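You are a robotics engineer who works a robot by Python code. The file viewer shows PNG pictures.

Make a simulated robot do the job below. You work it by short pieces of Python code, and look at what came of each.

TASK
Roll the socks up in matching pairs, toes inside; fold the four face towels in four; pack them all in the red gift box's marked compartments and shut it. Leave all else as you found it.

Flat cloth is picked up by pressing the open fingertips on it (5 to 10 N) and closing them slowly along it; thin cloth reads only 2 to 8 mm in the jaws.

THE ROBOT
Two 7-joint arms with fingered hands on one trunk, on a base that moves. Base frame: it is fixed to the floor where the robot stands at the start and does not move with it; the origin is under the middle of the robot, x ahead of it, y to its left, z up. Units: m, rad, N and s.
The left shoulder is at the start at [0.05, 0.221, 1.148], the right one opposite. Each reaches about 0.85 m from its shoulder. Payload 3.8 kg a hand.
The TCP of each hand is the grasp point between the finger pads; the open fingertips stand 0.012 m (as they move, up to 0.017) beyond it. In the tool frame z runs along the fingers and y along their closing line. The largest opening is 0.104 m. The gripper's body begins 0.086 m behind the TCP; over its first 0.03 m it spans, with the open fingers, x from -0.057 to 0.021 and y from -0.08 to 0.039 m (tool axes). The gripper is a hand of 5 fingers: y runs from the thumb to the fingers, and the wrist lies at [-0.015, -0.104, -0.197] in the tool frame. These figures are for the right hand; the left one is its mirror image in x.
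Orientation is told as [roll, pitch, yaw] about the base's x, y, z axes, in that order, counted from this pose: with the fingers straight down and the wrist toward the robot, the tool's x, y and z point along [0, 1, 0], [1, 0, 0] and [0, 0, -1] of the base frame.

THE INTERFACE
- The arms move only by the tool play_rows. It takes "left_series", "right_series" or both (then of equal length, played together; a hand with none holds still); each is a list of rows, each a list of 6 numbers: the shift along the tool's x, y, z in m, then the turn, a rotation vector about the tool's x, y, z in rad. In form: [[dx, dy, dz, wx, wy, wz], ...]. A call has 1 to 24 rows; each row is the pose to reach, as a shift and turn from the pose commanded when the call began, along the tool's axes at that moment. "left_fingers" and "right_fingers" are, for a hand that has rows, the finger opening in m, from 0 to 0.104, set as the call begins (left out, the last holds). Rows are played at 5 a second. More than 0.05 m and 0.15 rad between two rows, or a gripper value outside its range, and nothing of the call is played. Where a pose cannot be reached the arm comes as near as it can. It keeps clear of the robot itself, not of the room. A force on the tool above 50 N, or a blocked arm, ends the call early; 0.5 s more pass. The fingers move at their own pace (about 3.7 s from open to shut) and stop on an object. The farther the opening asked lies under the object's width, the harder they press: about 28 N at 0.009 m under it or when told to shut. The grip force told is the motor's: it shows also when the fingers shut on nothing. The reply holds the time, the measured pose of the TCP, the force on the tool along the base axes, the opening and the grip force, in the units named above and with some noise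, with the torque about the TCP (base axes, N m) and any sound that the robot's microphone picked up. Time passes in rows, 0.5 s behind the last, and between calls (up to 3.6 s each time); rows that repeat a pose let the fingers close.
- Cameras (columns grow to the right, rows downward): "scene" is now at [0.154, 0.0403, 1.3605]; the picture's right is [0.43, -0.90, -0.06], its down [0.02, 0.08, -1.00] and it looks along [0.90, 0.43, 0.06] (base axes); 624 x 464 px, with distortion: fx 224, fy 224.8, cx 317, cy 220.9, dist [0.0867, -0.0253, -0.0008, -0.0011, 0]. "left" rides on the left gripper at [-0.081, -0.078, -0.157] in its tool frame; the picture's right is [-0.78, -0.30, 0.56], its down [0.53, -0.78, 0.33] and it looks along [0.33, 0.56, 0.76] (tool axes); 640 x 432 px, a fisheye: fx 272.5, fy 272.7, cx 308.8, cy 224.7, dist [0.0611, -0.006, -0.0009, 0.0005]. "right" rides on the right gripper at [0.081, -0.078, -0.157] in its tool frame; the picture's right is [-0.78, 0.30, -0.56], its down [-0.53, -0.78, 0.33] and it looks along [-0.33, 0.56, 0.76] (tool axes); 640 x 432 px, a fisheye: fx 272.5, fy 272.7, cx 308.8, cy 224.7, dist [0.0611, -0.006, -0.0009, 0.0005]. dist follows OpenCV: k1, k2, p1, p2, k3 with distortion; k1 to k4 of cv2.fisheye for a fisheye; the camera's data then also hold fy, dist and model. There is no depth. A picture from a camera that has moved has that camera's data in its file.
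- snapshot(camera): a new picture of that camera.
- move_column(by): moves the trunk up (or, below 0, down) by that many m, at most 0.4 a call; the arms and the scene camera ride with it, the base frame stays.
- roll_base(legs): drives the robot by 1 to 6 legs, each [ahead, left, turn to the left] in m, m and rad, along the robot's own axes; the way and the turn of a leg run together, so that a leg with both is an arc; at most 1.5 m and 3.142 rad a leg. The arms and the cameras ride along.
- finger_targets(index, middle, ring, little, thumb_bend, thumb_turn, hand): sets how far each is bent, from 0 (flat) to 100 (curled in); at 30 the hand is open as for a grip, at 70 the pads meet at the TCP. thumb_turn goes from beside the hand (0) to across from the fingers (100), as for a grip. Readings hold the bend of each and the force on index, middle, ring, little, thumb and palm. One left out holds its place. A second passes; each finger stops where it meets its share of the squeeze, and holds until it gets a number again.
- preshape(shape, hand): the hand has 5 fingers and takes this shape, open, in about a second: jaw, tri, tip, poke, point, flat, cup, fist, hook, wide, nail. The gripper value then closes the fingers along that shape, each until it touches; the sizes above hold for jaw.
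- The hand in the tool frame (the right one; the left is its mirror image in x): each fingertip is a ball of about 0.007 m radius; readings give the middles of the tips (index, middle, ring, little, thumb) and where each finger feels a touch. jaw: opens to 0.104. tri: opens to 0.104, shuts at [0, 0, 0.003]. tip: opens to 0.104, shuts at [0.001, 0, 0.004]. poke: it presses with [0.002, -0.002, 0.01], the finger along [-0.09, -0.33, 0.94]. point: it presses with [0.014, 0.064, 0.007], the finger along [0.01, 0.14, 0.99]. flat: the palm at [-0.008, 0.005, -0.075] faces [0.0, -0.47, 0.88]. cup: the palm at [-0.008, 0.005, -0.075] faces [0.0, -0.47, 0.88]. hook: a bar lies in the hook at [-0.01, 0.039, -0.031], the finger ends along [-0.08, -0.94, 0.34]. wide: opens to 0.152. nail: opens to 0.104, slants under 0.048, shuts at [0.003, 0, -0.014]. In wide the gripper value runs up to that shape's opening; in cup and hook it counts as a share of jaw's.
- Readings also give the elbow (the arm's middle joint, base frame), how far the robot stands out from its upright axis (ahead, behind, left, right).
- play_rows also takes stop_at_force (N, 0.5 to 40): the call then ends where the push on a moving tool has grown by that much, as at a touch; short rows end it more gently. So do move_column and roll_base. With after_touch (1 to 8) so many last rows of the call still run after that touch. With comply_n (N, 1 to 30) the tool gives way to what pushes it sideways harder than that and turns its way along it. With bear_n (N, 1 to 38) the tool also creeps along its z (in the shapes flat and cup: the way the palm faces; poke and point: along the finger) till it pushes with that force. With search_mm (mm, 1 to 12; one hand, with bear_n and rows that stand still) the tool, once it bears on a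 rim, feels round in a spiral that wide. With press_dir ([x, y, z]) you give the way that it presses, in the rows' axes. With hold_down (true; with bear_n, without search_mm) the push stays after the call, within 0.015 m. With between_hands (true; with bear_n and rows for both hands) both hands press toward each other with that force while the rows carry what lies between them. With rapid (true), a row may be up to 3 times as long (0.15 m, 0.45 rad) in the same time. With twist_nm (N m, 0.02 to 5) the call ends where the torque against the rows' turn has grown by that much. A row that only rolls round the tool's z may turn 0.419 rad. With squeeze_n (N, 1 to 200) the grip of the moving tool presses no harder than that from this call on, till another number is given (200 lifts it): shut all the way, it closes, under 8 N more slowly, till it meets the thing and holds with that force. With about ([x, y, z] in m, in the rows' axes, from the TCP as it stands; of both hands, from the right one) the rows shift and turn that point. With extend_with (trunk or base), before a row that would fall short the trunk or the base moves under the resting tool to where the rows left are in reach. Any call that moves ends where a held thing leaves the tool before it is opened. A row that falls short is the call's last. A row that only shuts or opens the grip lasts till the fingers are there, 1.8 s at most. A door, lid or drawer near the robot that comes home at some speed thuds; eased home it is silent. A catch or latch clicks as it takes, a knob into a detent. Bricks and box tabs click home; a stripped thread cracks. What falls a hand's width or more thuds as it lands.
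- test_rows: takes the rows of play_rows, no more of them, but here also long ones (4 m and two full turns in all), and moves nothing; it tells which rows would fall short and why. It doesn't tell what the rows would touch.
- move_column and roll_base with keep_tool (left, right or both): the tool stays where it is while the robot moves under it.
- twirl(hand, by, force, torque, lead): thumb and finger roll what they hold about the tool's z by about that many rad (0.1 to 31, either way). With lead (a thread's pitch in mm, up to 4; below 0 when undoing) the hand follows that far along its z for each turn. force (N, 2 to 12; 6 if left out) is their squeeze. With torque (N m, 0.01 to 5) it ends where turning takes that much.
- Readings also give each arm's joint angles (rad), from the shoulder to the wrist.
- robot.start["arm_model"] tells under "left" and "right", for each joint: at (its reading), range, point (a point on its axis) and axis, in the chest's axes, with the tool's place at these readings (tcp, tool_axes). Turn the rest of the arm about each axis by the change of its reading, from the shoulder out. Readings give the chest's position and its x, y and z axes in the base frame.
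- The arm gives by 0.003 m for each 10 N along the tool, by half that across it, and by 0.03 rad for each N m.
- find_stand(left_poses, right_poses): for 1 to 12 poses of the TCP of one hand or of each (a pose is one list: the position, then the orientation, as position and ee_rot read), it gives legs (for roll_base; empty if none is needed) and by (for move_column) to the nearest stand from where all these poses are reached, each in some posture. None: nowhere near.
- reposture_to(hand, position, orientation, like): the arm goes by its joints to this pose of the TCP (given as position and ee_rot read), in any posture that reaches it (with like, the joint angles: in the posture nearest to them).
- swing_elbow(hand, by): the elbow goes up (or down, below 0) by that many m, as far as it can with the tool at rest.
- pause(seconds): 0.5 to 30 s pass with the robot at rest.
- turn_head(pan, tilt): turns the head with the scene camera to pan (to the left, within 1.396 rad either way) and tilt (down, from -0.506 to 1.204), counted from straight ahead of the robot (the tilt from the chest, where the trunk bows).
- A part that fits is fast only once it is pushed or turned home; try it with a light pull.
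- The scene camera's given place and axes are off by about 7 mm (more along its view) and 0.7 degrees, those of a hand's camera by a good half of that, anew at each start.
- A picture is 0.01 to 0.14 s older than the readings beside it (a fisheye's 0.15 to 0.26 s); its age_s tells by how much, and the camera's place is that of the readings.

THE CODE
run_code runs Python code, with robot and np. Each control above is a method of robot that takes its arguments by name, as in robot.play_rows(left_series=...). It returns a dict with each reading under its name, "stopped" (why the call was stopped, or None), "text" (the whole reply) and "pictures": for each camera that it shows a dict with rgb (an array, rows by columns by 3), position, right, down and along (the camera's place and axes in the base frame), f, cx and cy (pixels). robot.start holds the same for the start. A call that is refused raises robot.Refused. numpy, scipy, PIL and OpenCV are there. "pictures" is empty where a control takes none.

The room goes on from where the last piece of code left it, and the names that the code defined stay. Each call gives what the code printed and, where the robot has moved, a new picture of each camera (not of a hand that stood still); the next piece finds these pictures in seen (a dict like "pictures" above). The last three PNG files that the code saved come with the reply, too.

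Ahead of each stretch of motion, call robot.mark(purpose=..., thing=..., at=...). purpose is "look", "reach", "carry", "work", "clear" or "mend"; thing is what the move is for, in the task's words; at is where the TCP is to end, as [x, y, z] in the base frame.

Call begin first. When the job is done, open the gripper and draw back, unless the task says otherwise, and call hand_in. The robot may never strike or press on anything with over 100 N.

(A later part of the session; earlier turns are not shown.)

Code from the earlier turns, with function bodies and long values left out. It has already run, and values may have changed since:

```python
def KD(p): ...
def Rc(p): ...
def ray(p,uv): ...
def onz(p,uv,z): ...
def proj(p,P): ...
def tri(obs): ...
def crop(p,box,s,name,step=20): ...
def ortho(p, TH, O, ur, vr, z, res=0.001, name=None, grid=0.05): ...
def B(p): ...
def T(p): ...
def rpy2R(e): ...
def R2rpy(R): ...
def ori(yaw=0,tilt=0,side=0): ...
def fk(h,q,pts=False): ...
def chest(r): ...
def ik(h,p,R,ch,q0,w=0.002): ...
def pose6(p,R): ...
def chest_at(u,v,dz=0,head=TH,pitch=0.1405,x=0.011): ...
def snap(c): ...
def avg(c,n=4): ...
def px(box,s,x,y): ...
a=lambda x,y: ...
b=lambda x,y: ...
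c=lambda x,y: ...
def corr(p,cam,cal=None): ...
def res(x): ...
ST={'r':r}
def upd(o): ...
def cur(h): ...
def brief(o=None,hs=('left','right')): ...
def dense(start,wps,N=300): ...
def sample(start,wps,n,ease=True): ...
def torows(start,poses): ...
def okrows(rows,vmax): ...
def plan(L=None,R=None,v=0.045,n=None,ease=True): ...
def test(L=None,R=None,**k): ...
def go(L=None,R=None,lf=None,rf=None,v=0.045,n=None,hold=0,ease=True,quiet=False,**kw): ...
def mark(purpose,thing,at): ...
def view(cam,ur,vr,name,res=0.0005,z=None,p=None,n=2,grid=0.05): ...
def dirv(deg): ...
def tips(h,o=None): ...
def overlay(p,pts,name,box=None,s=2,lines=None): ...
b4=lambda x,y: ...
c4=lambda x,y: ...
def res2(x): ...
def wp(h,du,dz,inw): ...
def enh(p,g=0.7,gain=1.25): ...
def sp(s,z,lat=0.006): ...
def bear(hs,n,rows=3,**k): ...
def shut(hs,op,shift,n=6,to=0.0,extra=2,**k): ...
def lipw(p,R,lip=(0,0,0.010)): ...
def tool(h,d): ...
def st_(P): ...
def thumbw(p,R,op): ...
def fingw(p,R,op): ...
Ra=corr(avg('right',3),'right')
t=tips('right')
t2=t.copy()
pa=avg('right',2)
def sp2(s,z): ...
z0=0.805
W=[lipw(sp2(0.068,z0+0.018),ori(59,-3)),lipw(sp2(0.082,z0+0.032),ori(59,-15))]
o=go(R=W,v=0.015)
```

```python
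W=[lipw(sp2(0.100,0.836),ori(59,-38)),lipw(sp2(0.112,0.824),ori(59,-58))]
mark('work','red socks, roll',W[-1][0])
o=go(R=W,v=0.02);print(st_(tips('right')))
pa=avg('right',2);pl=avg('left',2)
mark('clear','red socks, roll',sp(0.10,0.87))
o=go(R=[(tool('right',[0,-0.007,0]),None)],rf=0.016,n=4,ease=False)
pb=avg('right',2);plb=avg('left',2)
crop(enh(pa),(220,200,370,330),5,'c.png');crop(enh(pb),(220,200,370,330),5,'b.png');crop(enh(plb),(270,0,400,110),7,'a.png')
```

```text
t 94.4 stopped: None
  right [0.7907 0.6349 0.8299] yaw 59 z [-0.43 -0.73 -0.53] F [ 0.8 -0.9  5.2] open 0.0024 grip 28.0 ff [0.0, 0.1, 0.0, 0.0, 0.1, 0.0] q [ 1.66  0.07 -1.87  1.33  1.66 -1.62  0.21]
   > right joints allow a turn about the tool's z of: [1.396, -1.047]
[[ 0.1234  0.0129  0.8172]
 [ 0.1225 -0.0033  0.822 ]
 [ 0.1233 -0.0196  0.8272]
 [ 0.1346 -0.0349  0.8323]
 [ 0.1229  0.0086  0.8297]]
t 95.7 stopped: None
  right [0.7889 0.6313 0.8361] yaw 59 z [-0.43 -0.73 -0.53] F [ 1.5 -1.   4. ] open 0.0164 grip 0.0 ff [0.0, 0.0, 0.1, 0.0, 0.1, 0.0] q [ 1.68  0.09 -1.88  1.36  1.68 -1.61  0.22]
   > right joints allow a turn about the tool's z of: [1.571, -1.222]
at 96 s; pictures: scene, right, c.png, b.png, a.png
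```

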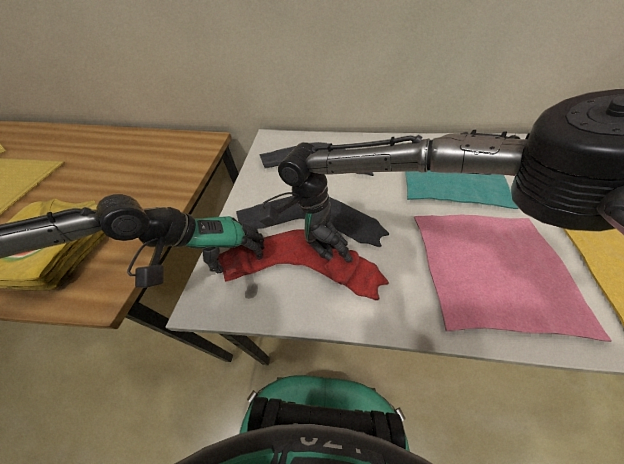

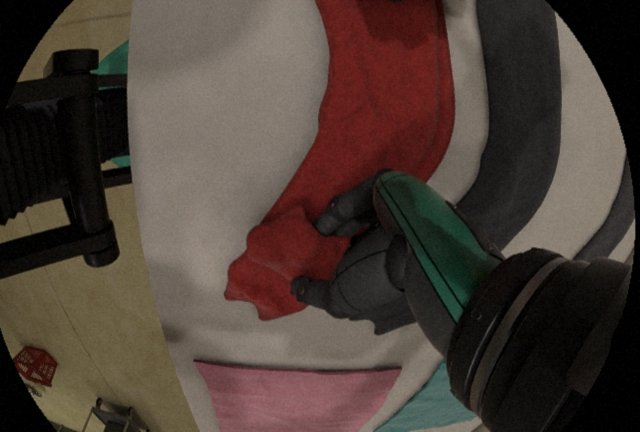

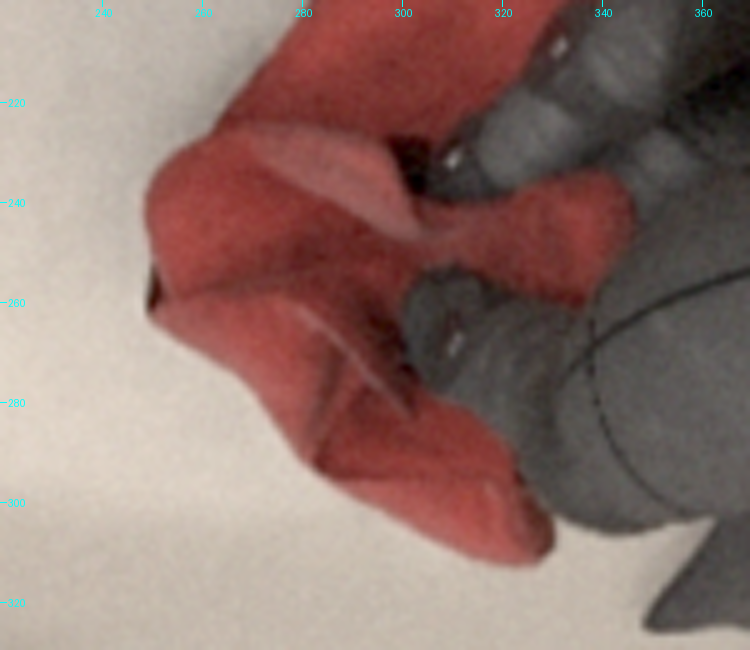

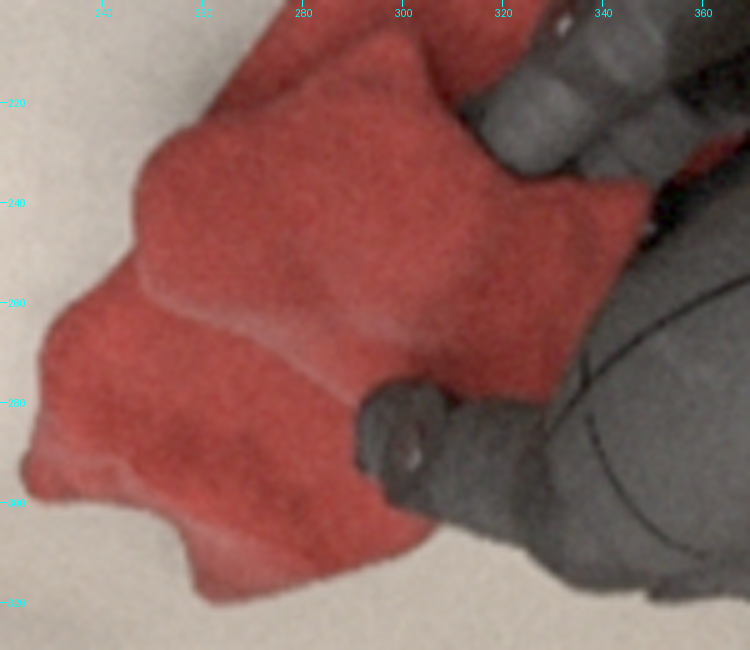

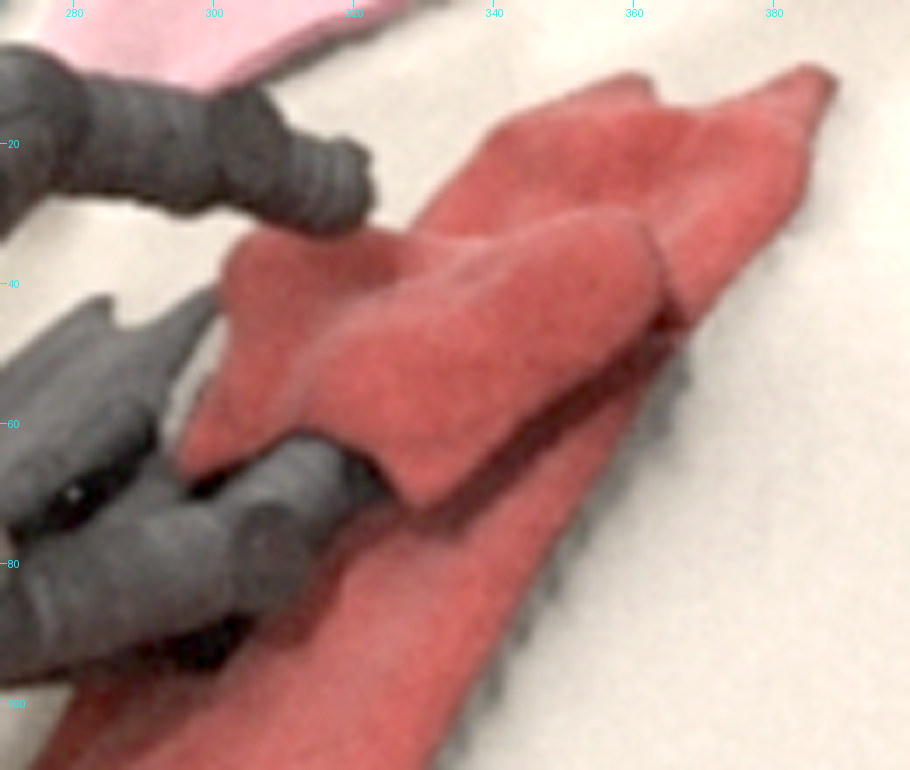

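```python
mark('mend','red socks, toes',sp(0.045,0.85))
o=go(R=[(tool('right',[0,-0.006,-0.03]),None),(sp2(0.15,0.875),ori(59,-35)),(sp2(0.08,0.868),ori(59,-8)),(sp2(0.045,0.852),ori(59,0))],v=0.03)
Rb=avg('right',3)
crop(enh(Rb),(220,150,370,330),6,'b.png');crop(enh(avg('left',2)),(270,0,400,110),7,'a.png');_=view('right',(0.68,0.88),(0.48,0.75),'c.png',p=enh(Rb),res=0.0003,grid=0.02)
```

```text
t 98.5 stopped: None
  right [0.7509 0.5698 0.8509] yaw 59 z [-0.  0. -1.] F [ 0.2 -0.2  0. ] open 0.0156 grip 0.0 ff [0.0, 0.0, 0.1, 0.1, 0.0, 0.0] q [ 1.6   1.14 -1.82  2.38  1.08 -0.74  0.34]
   > right joints allow a turn about the tool's z of: [2.269, -3.491]
at 99 s; pictures: scene, right, b.png, a.png, c.png
```

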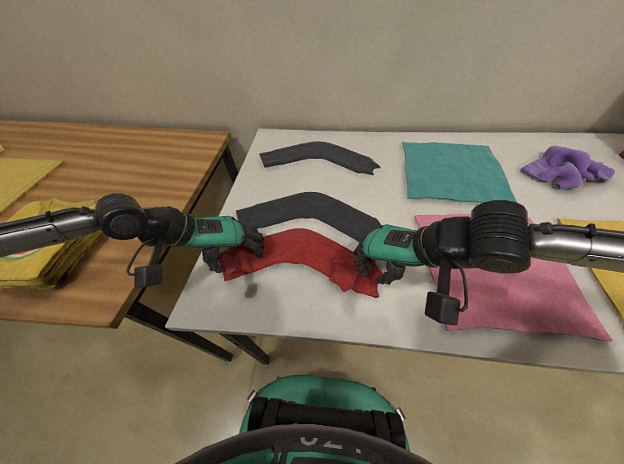

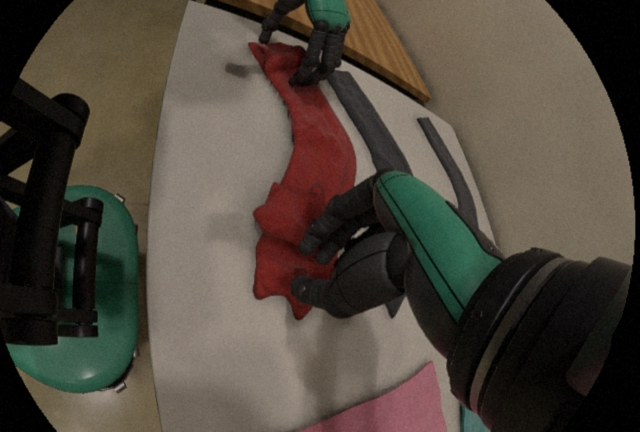

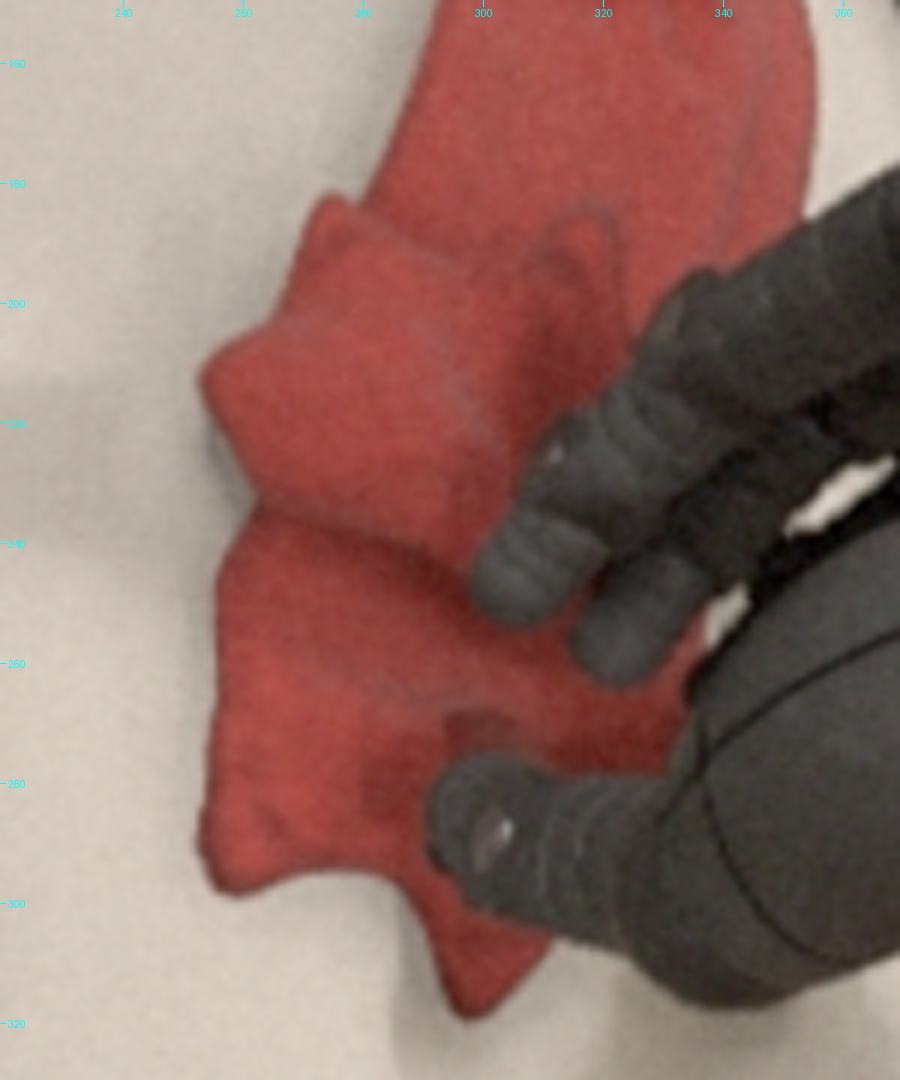

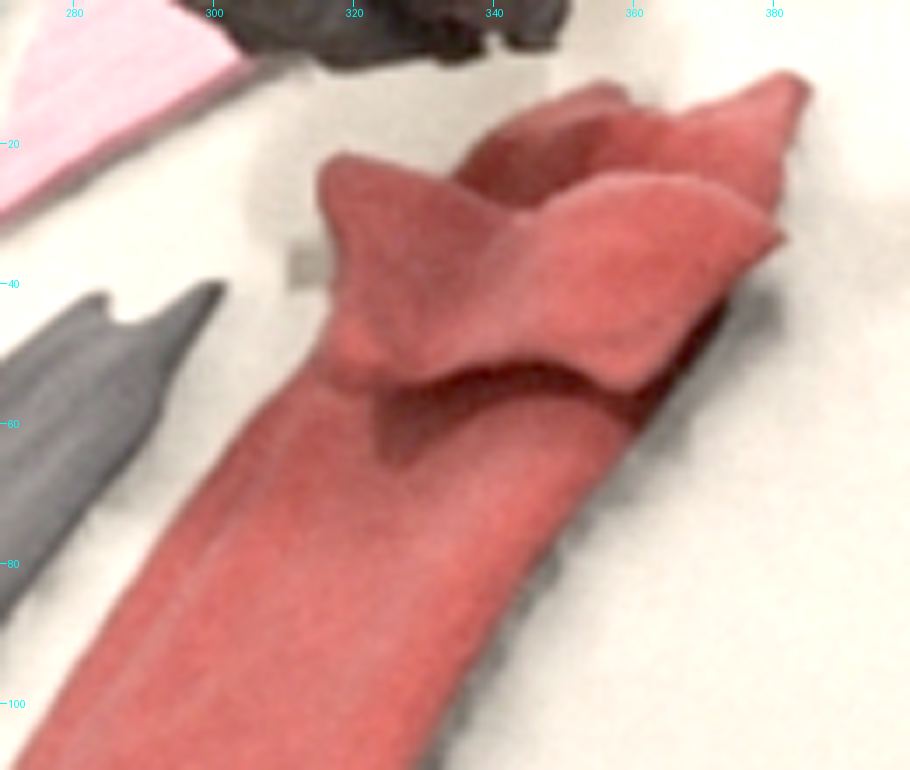

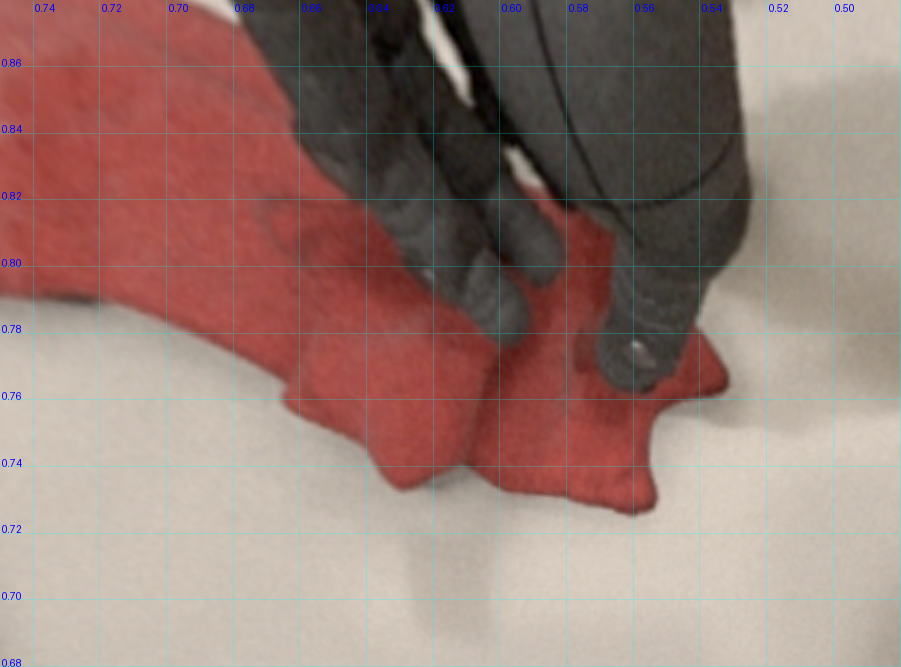

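```python
La=corr(avg('left',2),'left');Ra=corr(Rb,'right')
for a_,b_ in (((803,85),(222,882)),((612,88),(472,1015)),((675,118),(370,872)),((787,238),(200,378)),((627,388),(330,197))):
    X,e=tri([(La,px((270,0),7,*a_)),(Ra,px((220,150),6,*b_))]);print(st_(T(X)),e)
```

```text
[[0.0197 0.0224 0.7995]] [0.0031, 0.0031]
[[ 0.0184 -0.0203  0.8023]] [0.0026, 0.0026]
[[0.0308 0.0025 0.8019]] [0.0025, 0.0025]
[[0.0798 0.0586 0.8106]] [0.0027, 0.0027]
[[0.118  0.0544 0.8142]] [0.0024, 0.0024]
at 99 s; pictures: none, as the robot has not moved
```

```python
mark('work','red socks, roll',sp(0.06,0.815,0.004))
o=go(R=[(sp(0.046,0.83,0.004),None),(sp(0.048,0.818,0.004),None)],rf=0.031,v=0.012,quiet=True)
o=bear(['right'],5,4);brief(o,['right']);print(st_(tips('right')))
pa=snap('right')
o=shut(['right'],0.031,0.013,n=5,extra=4);brief(o,['right']);print(st_(tips('right')))
def sp2(s,z): return sp(s,z,0.006)
W=[lipw(sp2(0.066,0.822),ori(59,-3)),lipw(sp2(0.078,0.836),ori(59,-15))]
o=go(R=W,v=0.015)
crop(enh(pa),(230,200,370,330),6,'c.png');crop(enh(snap('right')),(220,180,370,330),6,'b.png');crop(enh(avg('left',2)),(280,0,400,100),7,'a.png')
```

```text
t 101.7 stopped: None
  right [0.7566 0.5707 0.8141] yaw 59 z [-0.  0. -1.] F [ 0.2 -0.2  3.8] open 0.0304 grip 0.1 ff [0.1, 0.1, 0.1, 0.0, 0.0, 0.0] q [ 1.54  1.09 -1.87  2.3   0.97 -0.67  0.37]
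   > right joints allow a turn about the tool's z of: [2.269, -3.491]
[[ 0.0707  0.0101  0.8098]
 [ 0.0697 -0.0071  0.8107]
 [ 0.0715 -0.0244  0.814 ]
 [ 0.073  -0.039   0.826 ]
 [ 0.025   0.0039  0.8106]]
t 103.8 stopped: None
  right [0.7629 0.582  0.814 ] yaw 59 z [-0. -0. -1.] F [-0.2 -0.2  3.7] open 0.0 grip 28.6 ff [0.0, 0.0, 0.0, 0.0, 0.0, 0.0] q [ 1.53  1.04 -1.86  2.27  0.97 -0.69  0.4 ]
   > right joints allow a turn about the tool's z of: [2.269, -3.491]
[[ 0.0644  0.0104  0.8103]
 [ 0.063  -0.0075  0.8114]
 [ 0.0611 -0.0236  0.8138]
 [ 0.0634 -0.0387  0.8263]
 [ 0.0529  0.0043  0.8097]]
t 105.1 stopped: None
  right [0.7712 0.5987 0.8437] yaw 59 z [-0.13 -0.22 -0.97] F [ 0.4 -0.1  0. ] open 0.0 grip 28.1 ff [0.0, 0.0, 0.1, 0.0, 0.0, 0.1] q [ 1.66  0.8  -1.8   2.15  1.25 -1.01  0.39]
   > right joints allow a turn about the tool's z of: [2.967, -3.316]
at 105 s; pictures: scene, right, c.png, b.png, a.png
```

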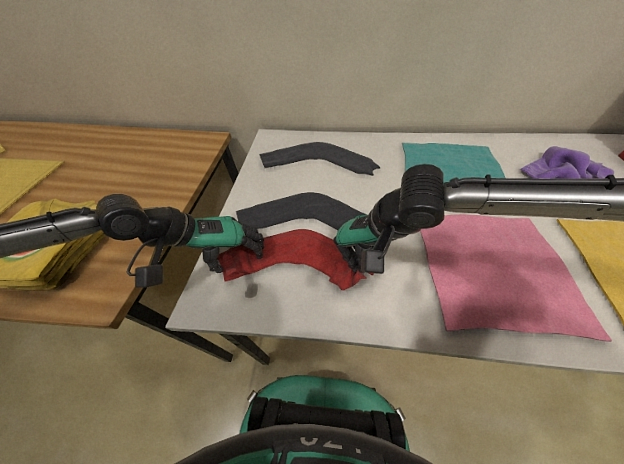

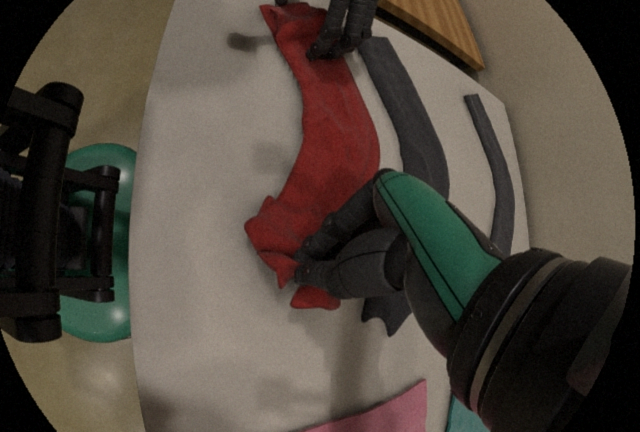

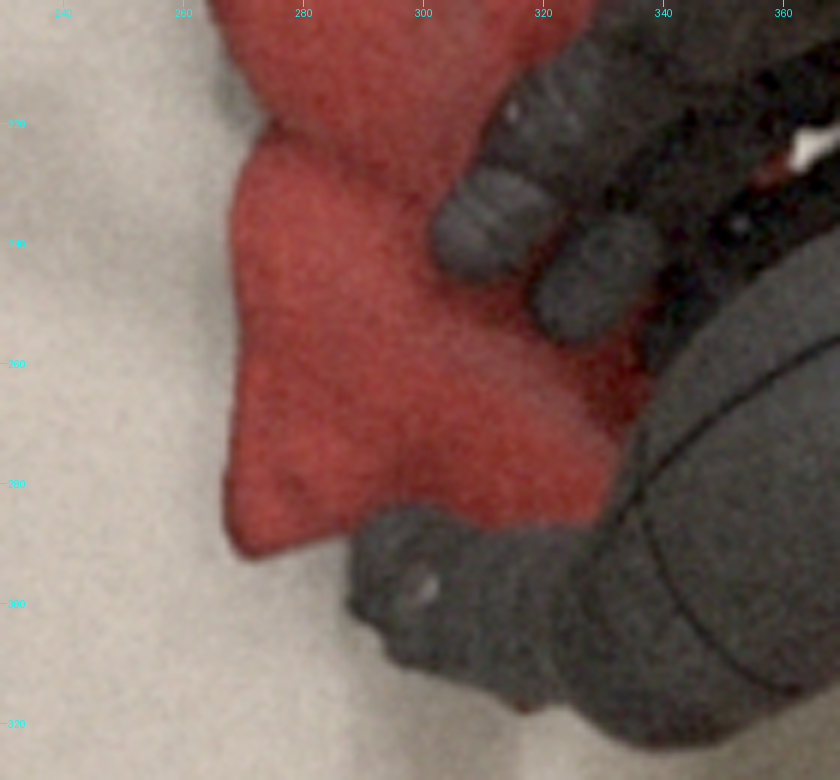

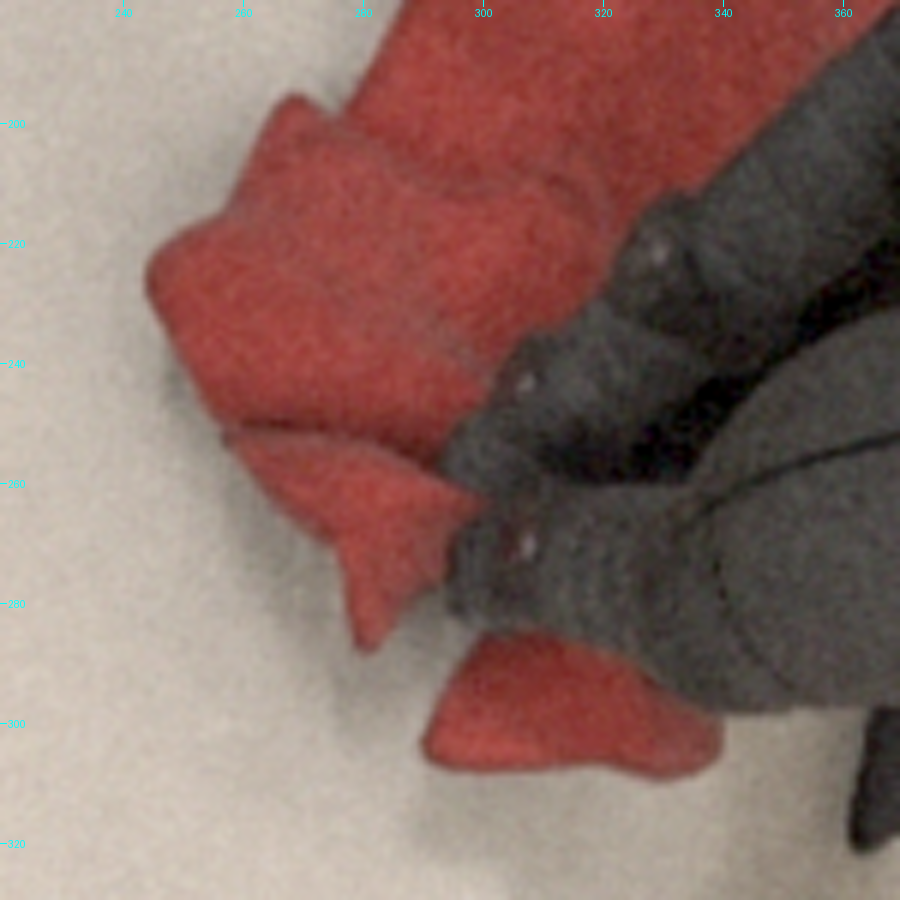

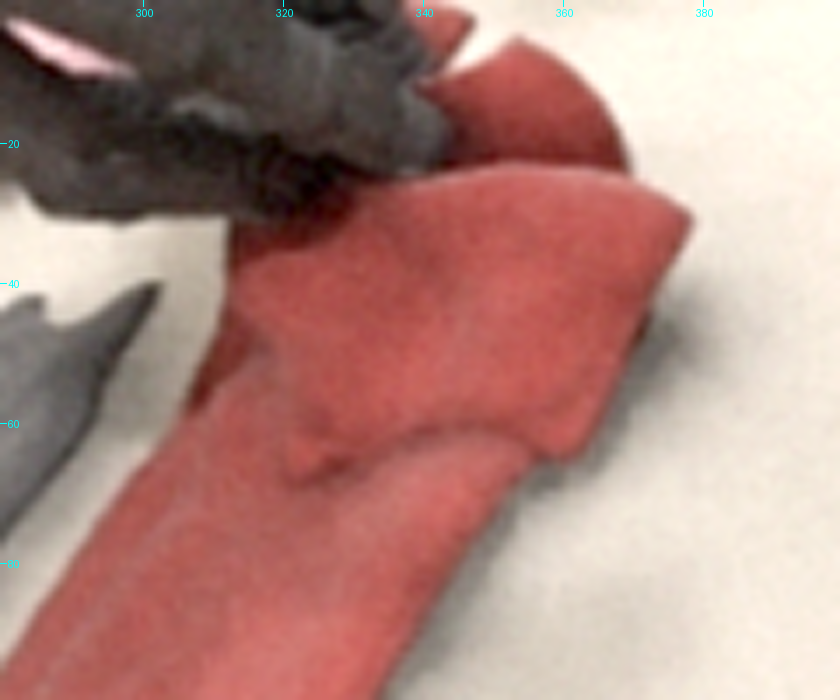

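```python
brief(ST['r'])
W=[lipw(sp2(0.10,0.846),ori(59,-30)),lipw(sp2(0.125,0.845),ori(59,-45)),lipw(sp2(0.143,0.839),ori(59,-52))]
mark('work','red socks, roll',W[-1][0])
o=go(R=W,v=0.02);print(st_(tips('right')))
pa=snap('right')
mark('clear','red socks, roll',sp(0.15,0.87))
o=go(R=[(tool('right',[0,-0.005,-0.002]),None)],rf=0.014,n=4,ease=False)
pb=avg('right',2);plb=avg('left',2)
crop(enh(pa),(220,190,370,330),5,'c.png');crop(enh(pb),(220,190,370,330),5,'b.png');crop(enh(plb),(260,0,400,120),6,'a.png')
```

```text
t 105.1 stopped: None
  left [0.7769 0.8659 0.8123] yaw -60 z [ 0. -0. -1.] F [0.1 0.3 5. ] open 0.0724 grip 0.0 ff [0.0, 0.0, 0.0, 0.1, 0.0, 0.0] q [ 1.18  1.48 -1.48  2.2   1.54 -0.63 -0.44]
  right [0.7712 0.5987 0.8437] yaw 59 z [-0.13 -0.22 -0.97] F [ 0.4 -0.1  0. ] open 0.0 grip 28.1 ff [0.0, 0.0, 0.1, 0.0, 0.0, 0.1] q [ 1.66  0.8  -1.8   2.15  1.25 -1.01  0.39]
   > right joints allow a turn about the tool's z of: [2.967, -3.316]
t 107.0 stopped: None
  right [0.8071 0.6601 0.8453] yaw 59 z [-0.41 -0.68 -0.61] F [ 1.2 -0.2  0.1] open 0.0 grip 28.3 ff [0.0, 0.1, 0.0, 0.0, 0.0, 0.2] q [ 1.67  0.06 -1.82  1.3   1.66 -1.58  0.19]
   > right joints allow a turn about the tool's z of: [1.571, -1.047]
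[[ 0.1504  0.0136  0.839 ]
 [ 0.15   -0.0051  0.8429]
 [ 0.151  -0.0213  0.8454]
 [ 0.1623 -0.0363  0.8512]
 [ 0.1451  0.0071  0.8474]]
t 108.4 stopped: None
  right [0.8071 0.6581 0.8494] yaw 59 z [-0.41 -0.68 -0.61] F [1.4 0.1 0.3] open 0.0152 grip 0.1 ff [0.0, 0.0, 0.1, 0.0, 0.0, 0.0] q [ 1.68  0.07 -1.82  1.31  1.66 -1.58  0.2 ]
   > right joints allow a turn about the tool's z of: [1.571, -1.047]
at 109 s; pictures: scene, right, c.png, b.png, a.png
```

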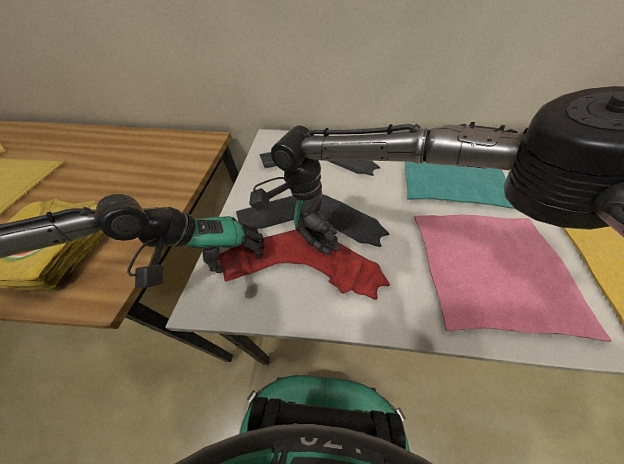

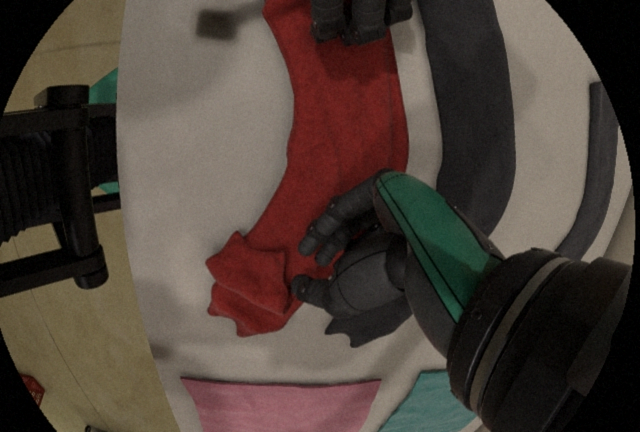

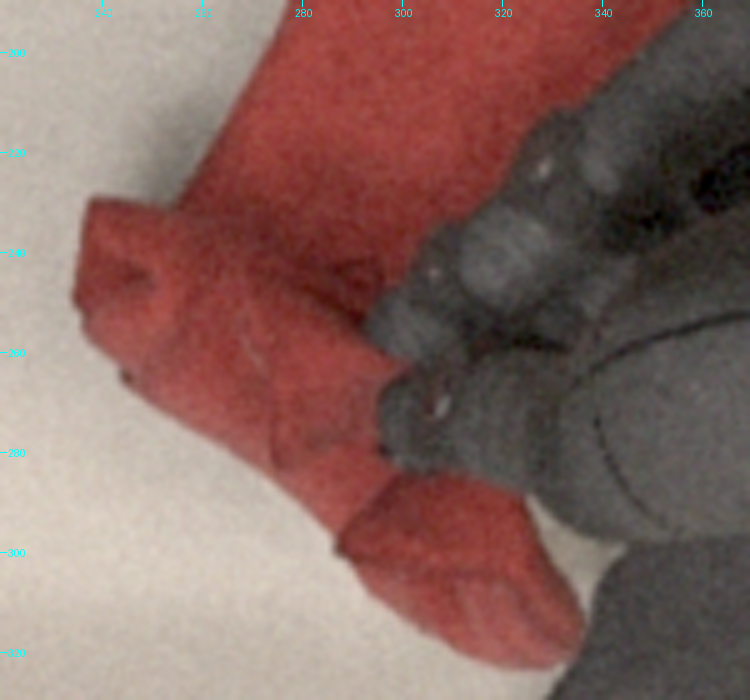

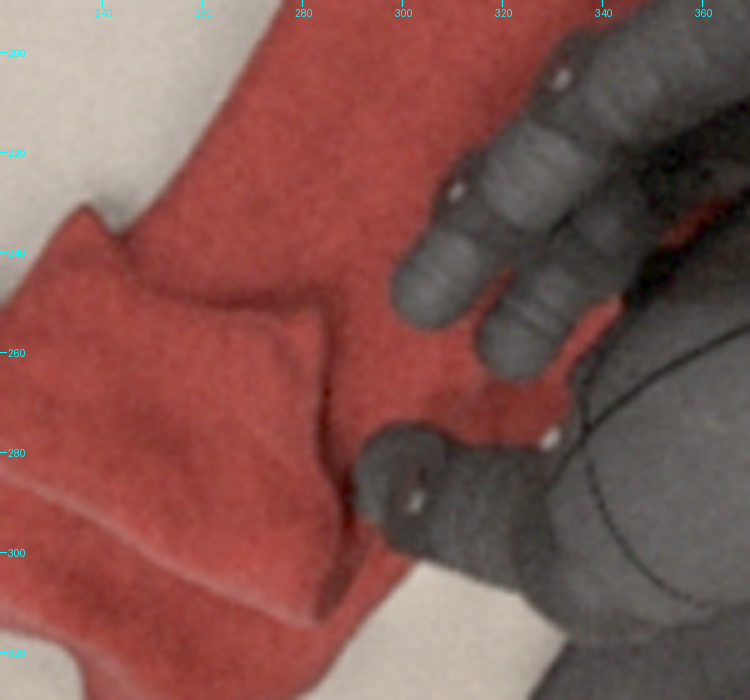

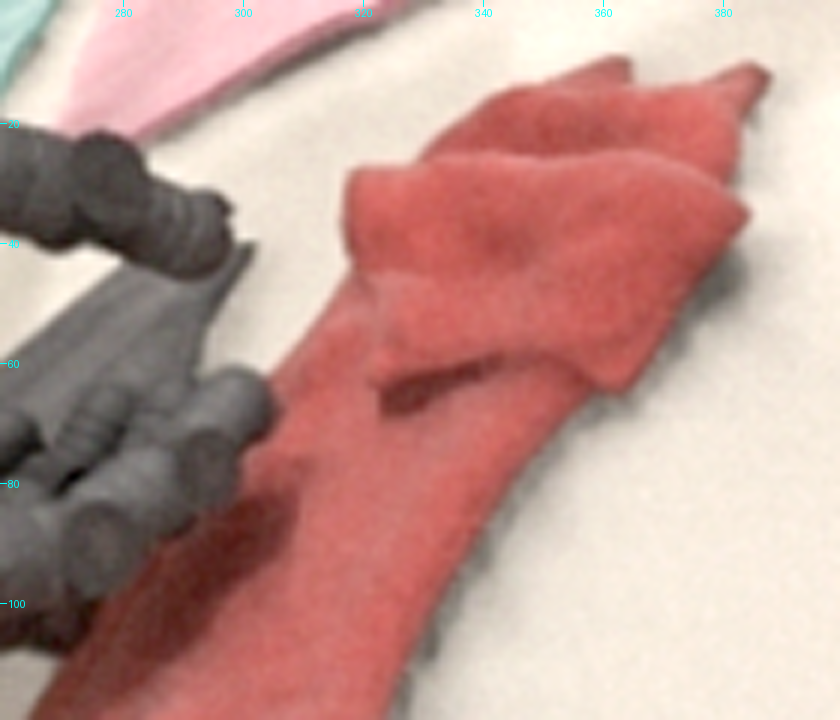

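```python
mark('mend','red socks, toes',sp(0.042,0.835))
o=go(R=[(sp2(0.12,0.868),ori(59,-30)),(sp2(0.07,0.858),ori(59,-8)),(sp(0.042,0.836,0.004),ori(59,0))],v=0.03,rf=0.028)
Rb=avg('right',3);Ra=corr(Rb,'right')
t=tips('right');t2=t.copy();t2[:,2]=0.803
overlay(enh(Ra),np.vstack([t,t2]),'b.png',(220,170,370,330),6);crop(enh(avg('left',2)),(270,0,400,110),7,'a.png');print(st_(t))
```

```text
t 110.9 stopped: None
  right [0.7528 0.5654 0.8368] yaw 59 z [ 0. -0. -1.] F [ 0.3 -0.2  0.1] open 0.028 grip 0.1 ff [0.0, 0.0, 0.0, 0.0, 0.0, 0.0] q [ 1.56  1.14 -1.83  2.35  1.04 -0.72  0.33]
   > right joints allow a turn about the tool's z of: [2.269, -3.491]
[[ 0.0629  0.0102  0.8337]
 [ 0.0632 -0.0063  0.8329]
 [ 0.0631 -0.0233  0.8372]
 [ 0.065  -0.0379  0.849 ]
 [ 0.0201  0.0051  0.834 ]]
at 111 s; pictures: scene, right, b.png, a.png
```

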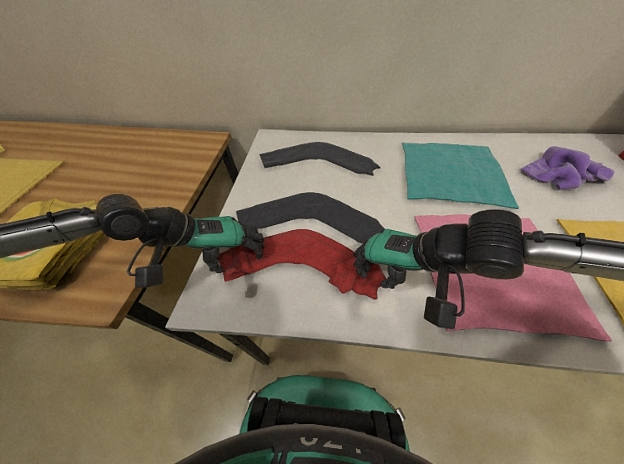

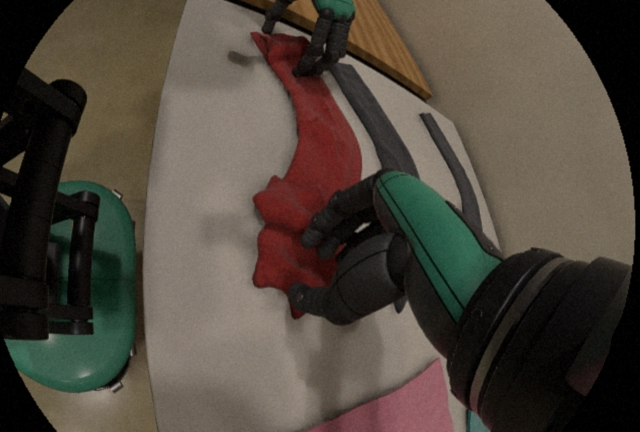

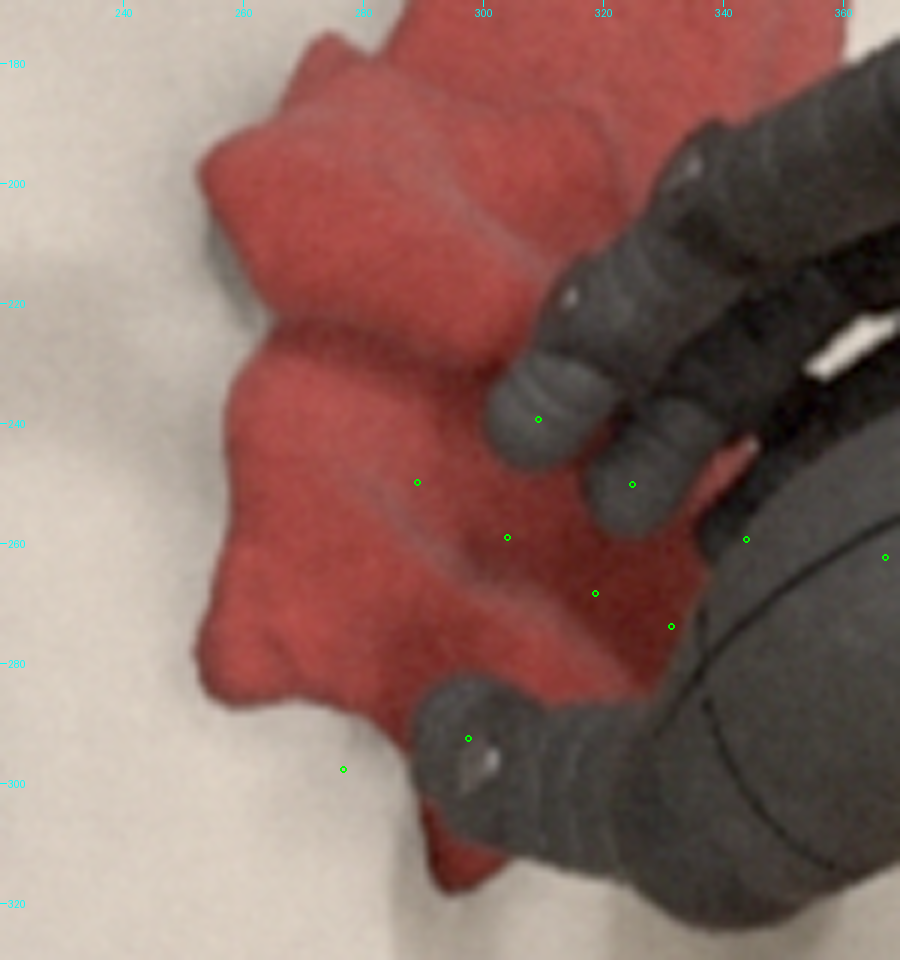

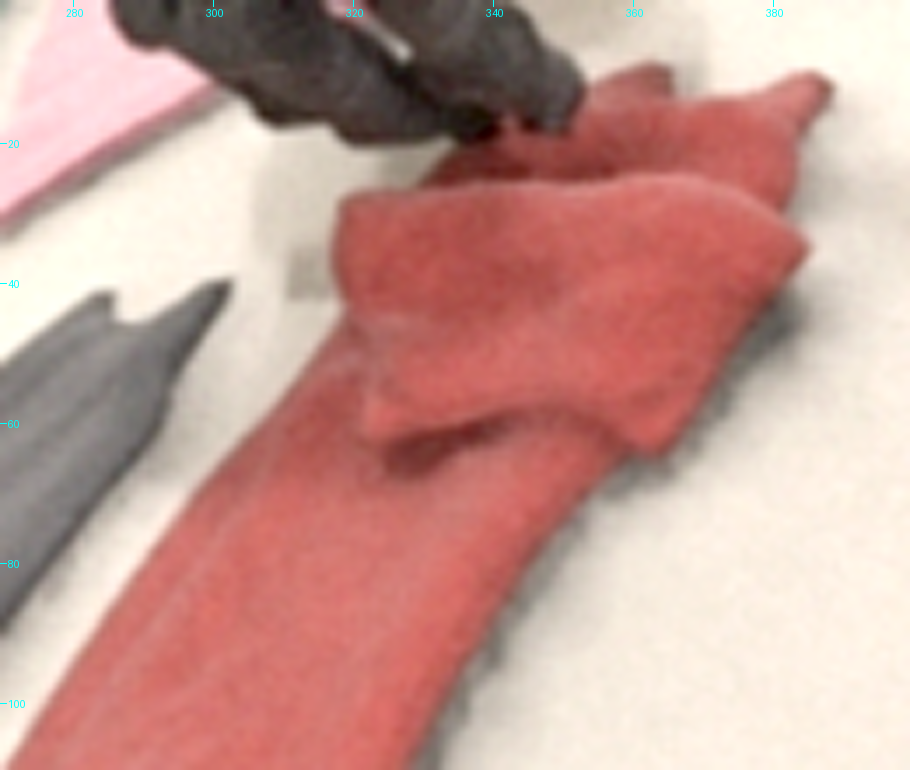

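```python
mark('work','red socks, roll',sp(0.125,0.83,0.008))
o=go(R=[(sp(0.045,0.818,0.004),None)],v=0.012,quiet=True)
o=bear(['right'],5,4)
o=shut(['right'],0.028,0.012,n=5,extra=4);brief(o,['right']);print(st_(tips('right')))
def sp2(s,z): return sp(s,z,0.008)
W=[lipw(sp2(0.062,0.822),ori(59,-2)),lipw(sp2(0.078,0.838),ori(59,-8)),lipw(sp2(0.105,0.842),ori(59,-12)),lipw(sp2(0.128,0.832),ori(59,-6)),lipw(sp2(0.133,0.824),ori(59,0))]
o=go(R=W,v=0.015)
crop(enh(snap('right')),(220,180,370,330),6,'b.png');crop(enh(avg('left',2)),(270,0,400,110),7,'a.png')
```

```text
t 115.3 stopped: None
  right [0.7618 0.5783 0.814 ] yaw 59 z [ 0. -0. -1.] F [0.5 0.4 4.1] open 0.0 grip 27.7 ff [0.0, 0.2, 0.1, 0.0, 0.0, 0.0] q [ 1.52  1.06 -1.85  2.28  0.96 -0.69  0.39]
   > right joints allow a turn about the tool's z of: [2.269, -3.491]
[[ 0.0611  0.0095  0.8092]
 [ 0.0577 -0.008   0.8105]
 [ 0.0566 -0.0241  0.8131]
 [ 0.0599 -0.0394  0.8263]
 [ 0.0507  0.0036  0.8097]]
t 118.6 stopped: None
  right [0.7954 0.644  0.8321] yaw 59 z [ 0.  0. -1.] F [ 0.3 -0.2  1. ] open 0.0 grip 27.9 ff [0.0, 0.0, 0.0, 0.1, 0.0, 0.1] q [ 1.55  0.8  -1.78  2.13  1.01 -0.76  0.48]
   > right joints allow a turn about the tool's z of: [2.443, -3.316]
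at 119 s; pictures: scene, right, b.png, a.png
```

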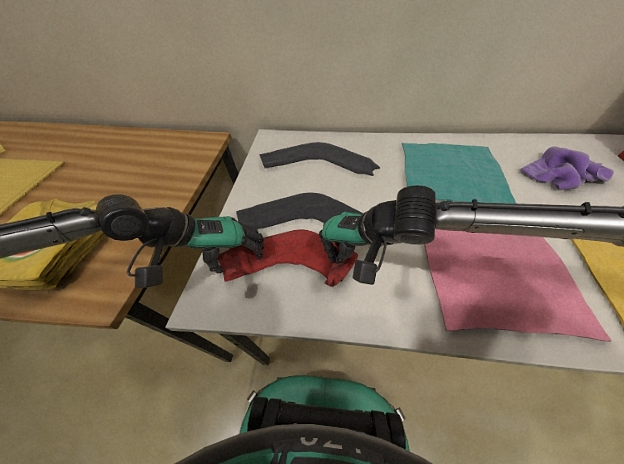

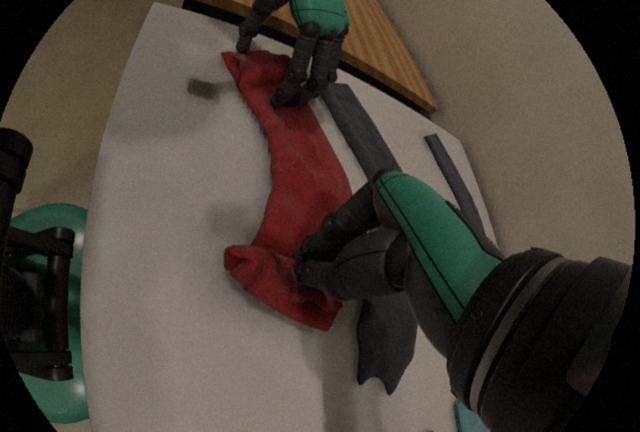

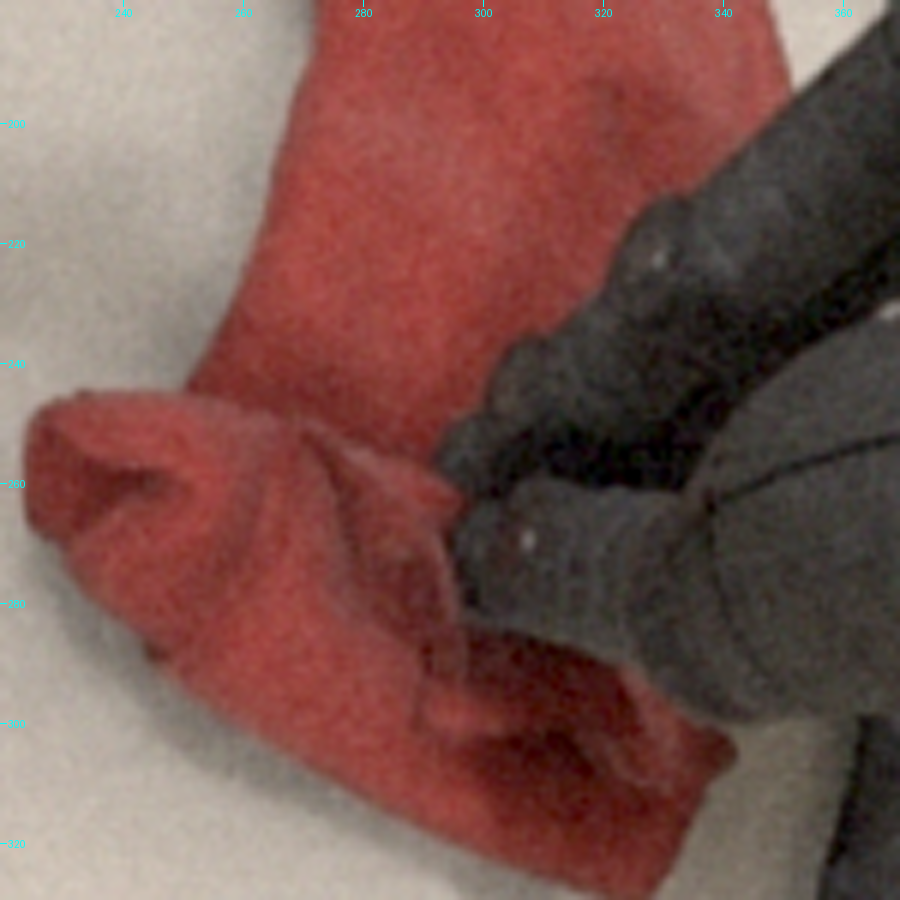

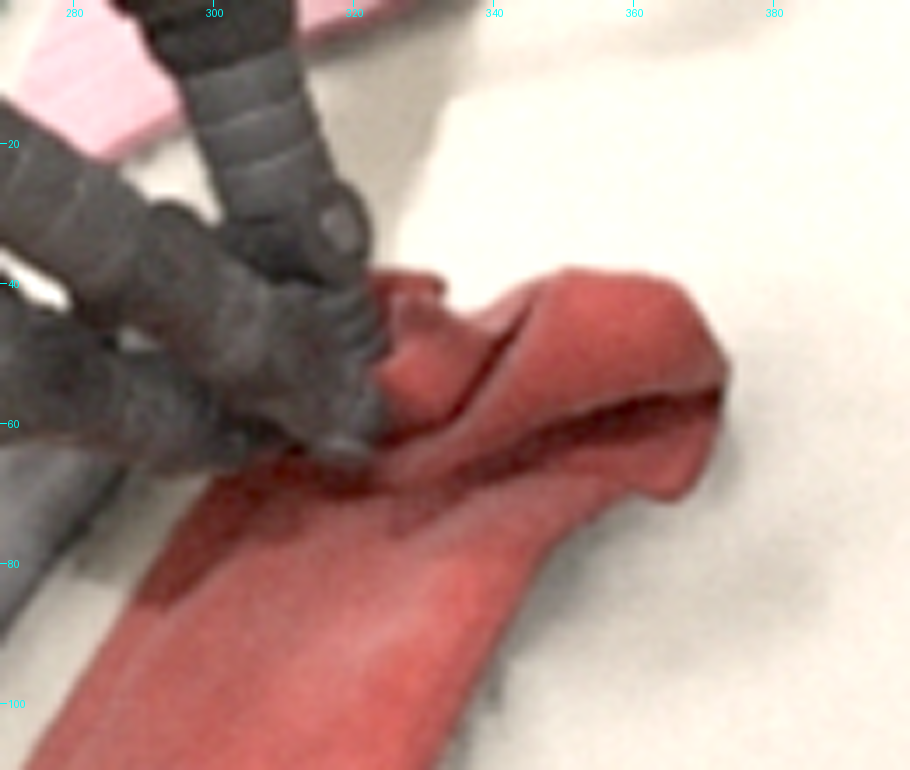

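```python
def about(h,ptool,R,newp=None):
    p,Rn=cur(h);c=p+T(Rn@np.array(ptool)) if newp is None else np.array(newp)
    return (c-T(R@np.array(ptool)),R)
def down(h): return list(map(float,cur(h)[1].T@np.array([0,0,-1.])))
mark('work','red socks, roll',sp(0.135,0.828,0.008))
th=np.array(ST['r']['right_fingertips'][4]);c=tips('right')[4]
o=go(R=[about('right',th,ori(59,15),c+[0,0,-0.003])],quiet=True)
o=bear(['right'],3,3,press_dir=down('right'));brief(o,['right']);print(st_(tips('right')),o['right_bend'])
o=upd(robot.finger_targets(hand='right',index=40,middle=40,ring=40,little=40));brief(o,['right']);print(st_(tips('right')),o['right_bend'],o['right_fingertips'])
crop(enh(avg('right',2)),(220,180,370,330),6,'b.png');crop(enh(avg('left',2)),(270,0,400,110),7,'a.png')
```

```text
t 121.0 stopped: None
  right [0.7947 0.6429 0.8304] yaw 59 z [ 0.14  0.22 -0.97] F [-0.1 -0.1  2.1] open 0.0 grip 27.8 ff [0.1, 0.0, 0.1, 0.0, 0.0, 0.0] q [ 1.36  0.96 -1.73  2.21  0.67 -0.5   0.58]
   > right joints allow a turn about the tool's z of: [1.745, -0.175]
[[ 0.1345  0.0157  0.8275]
 [ 0.1323 -0.0017  0.8268]
 [ 0.1292 -0.0189  0.8293]
 [ 0.129  -0.0343  0.8429]
 [ 0.1248  0.0088  0.8254]] [69.0, 71.0, 72.0, 72.0, 70.0, 100.0]
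t 122.5 stopped: None
  right [0.795  0.6431 0.8294] yaw 59 z [ 0.14  0.22 -0.97] F [0.2 0.3 0.2] open 0.011 grip 0.2 ff [0.0, 0.0, 0.0, 0.1, 0.0, 0.1] q [ 1.36  0.96 -1.73  2.2   0.67 -0.5   0.59]
[[ 0.1749  0.0153  0.8341]
 [ 0.1673 -0.0029  0.8351]
 [ 0.1618 -0.0188  0.8356]
 [ 0.1686 -0.0361  0.8534]
 [ 0.1559  0.0113  0.8523]] [39.0, 46.0, 50.0, 44.0, 78.0, 100.0] [[0.0071, 0.0441, 0.007], [-0.0112, 0.0371, 0.0042], [-0.0271, 0.0319, 0.0023], [-0.0444, 0.0432, -0.013], [0.0029, 0.0305, -0.0155]]
at 123 s; pictures: scene, right, b.png, a.png
```

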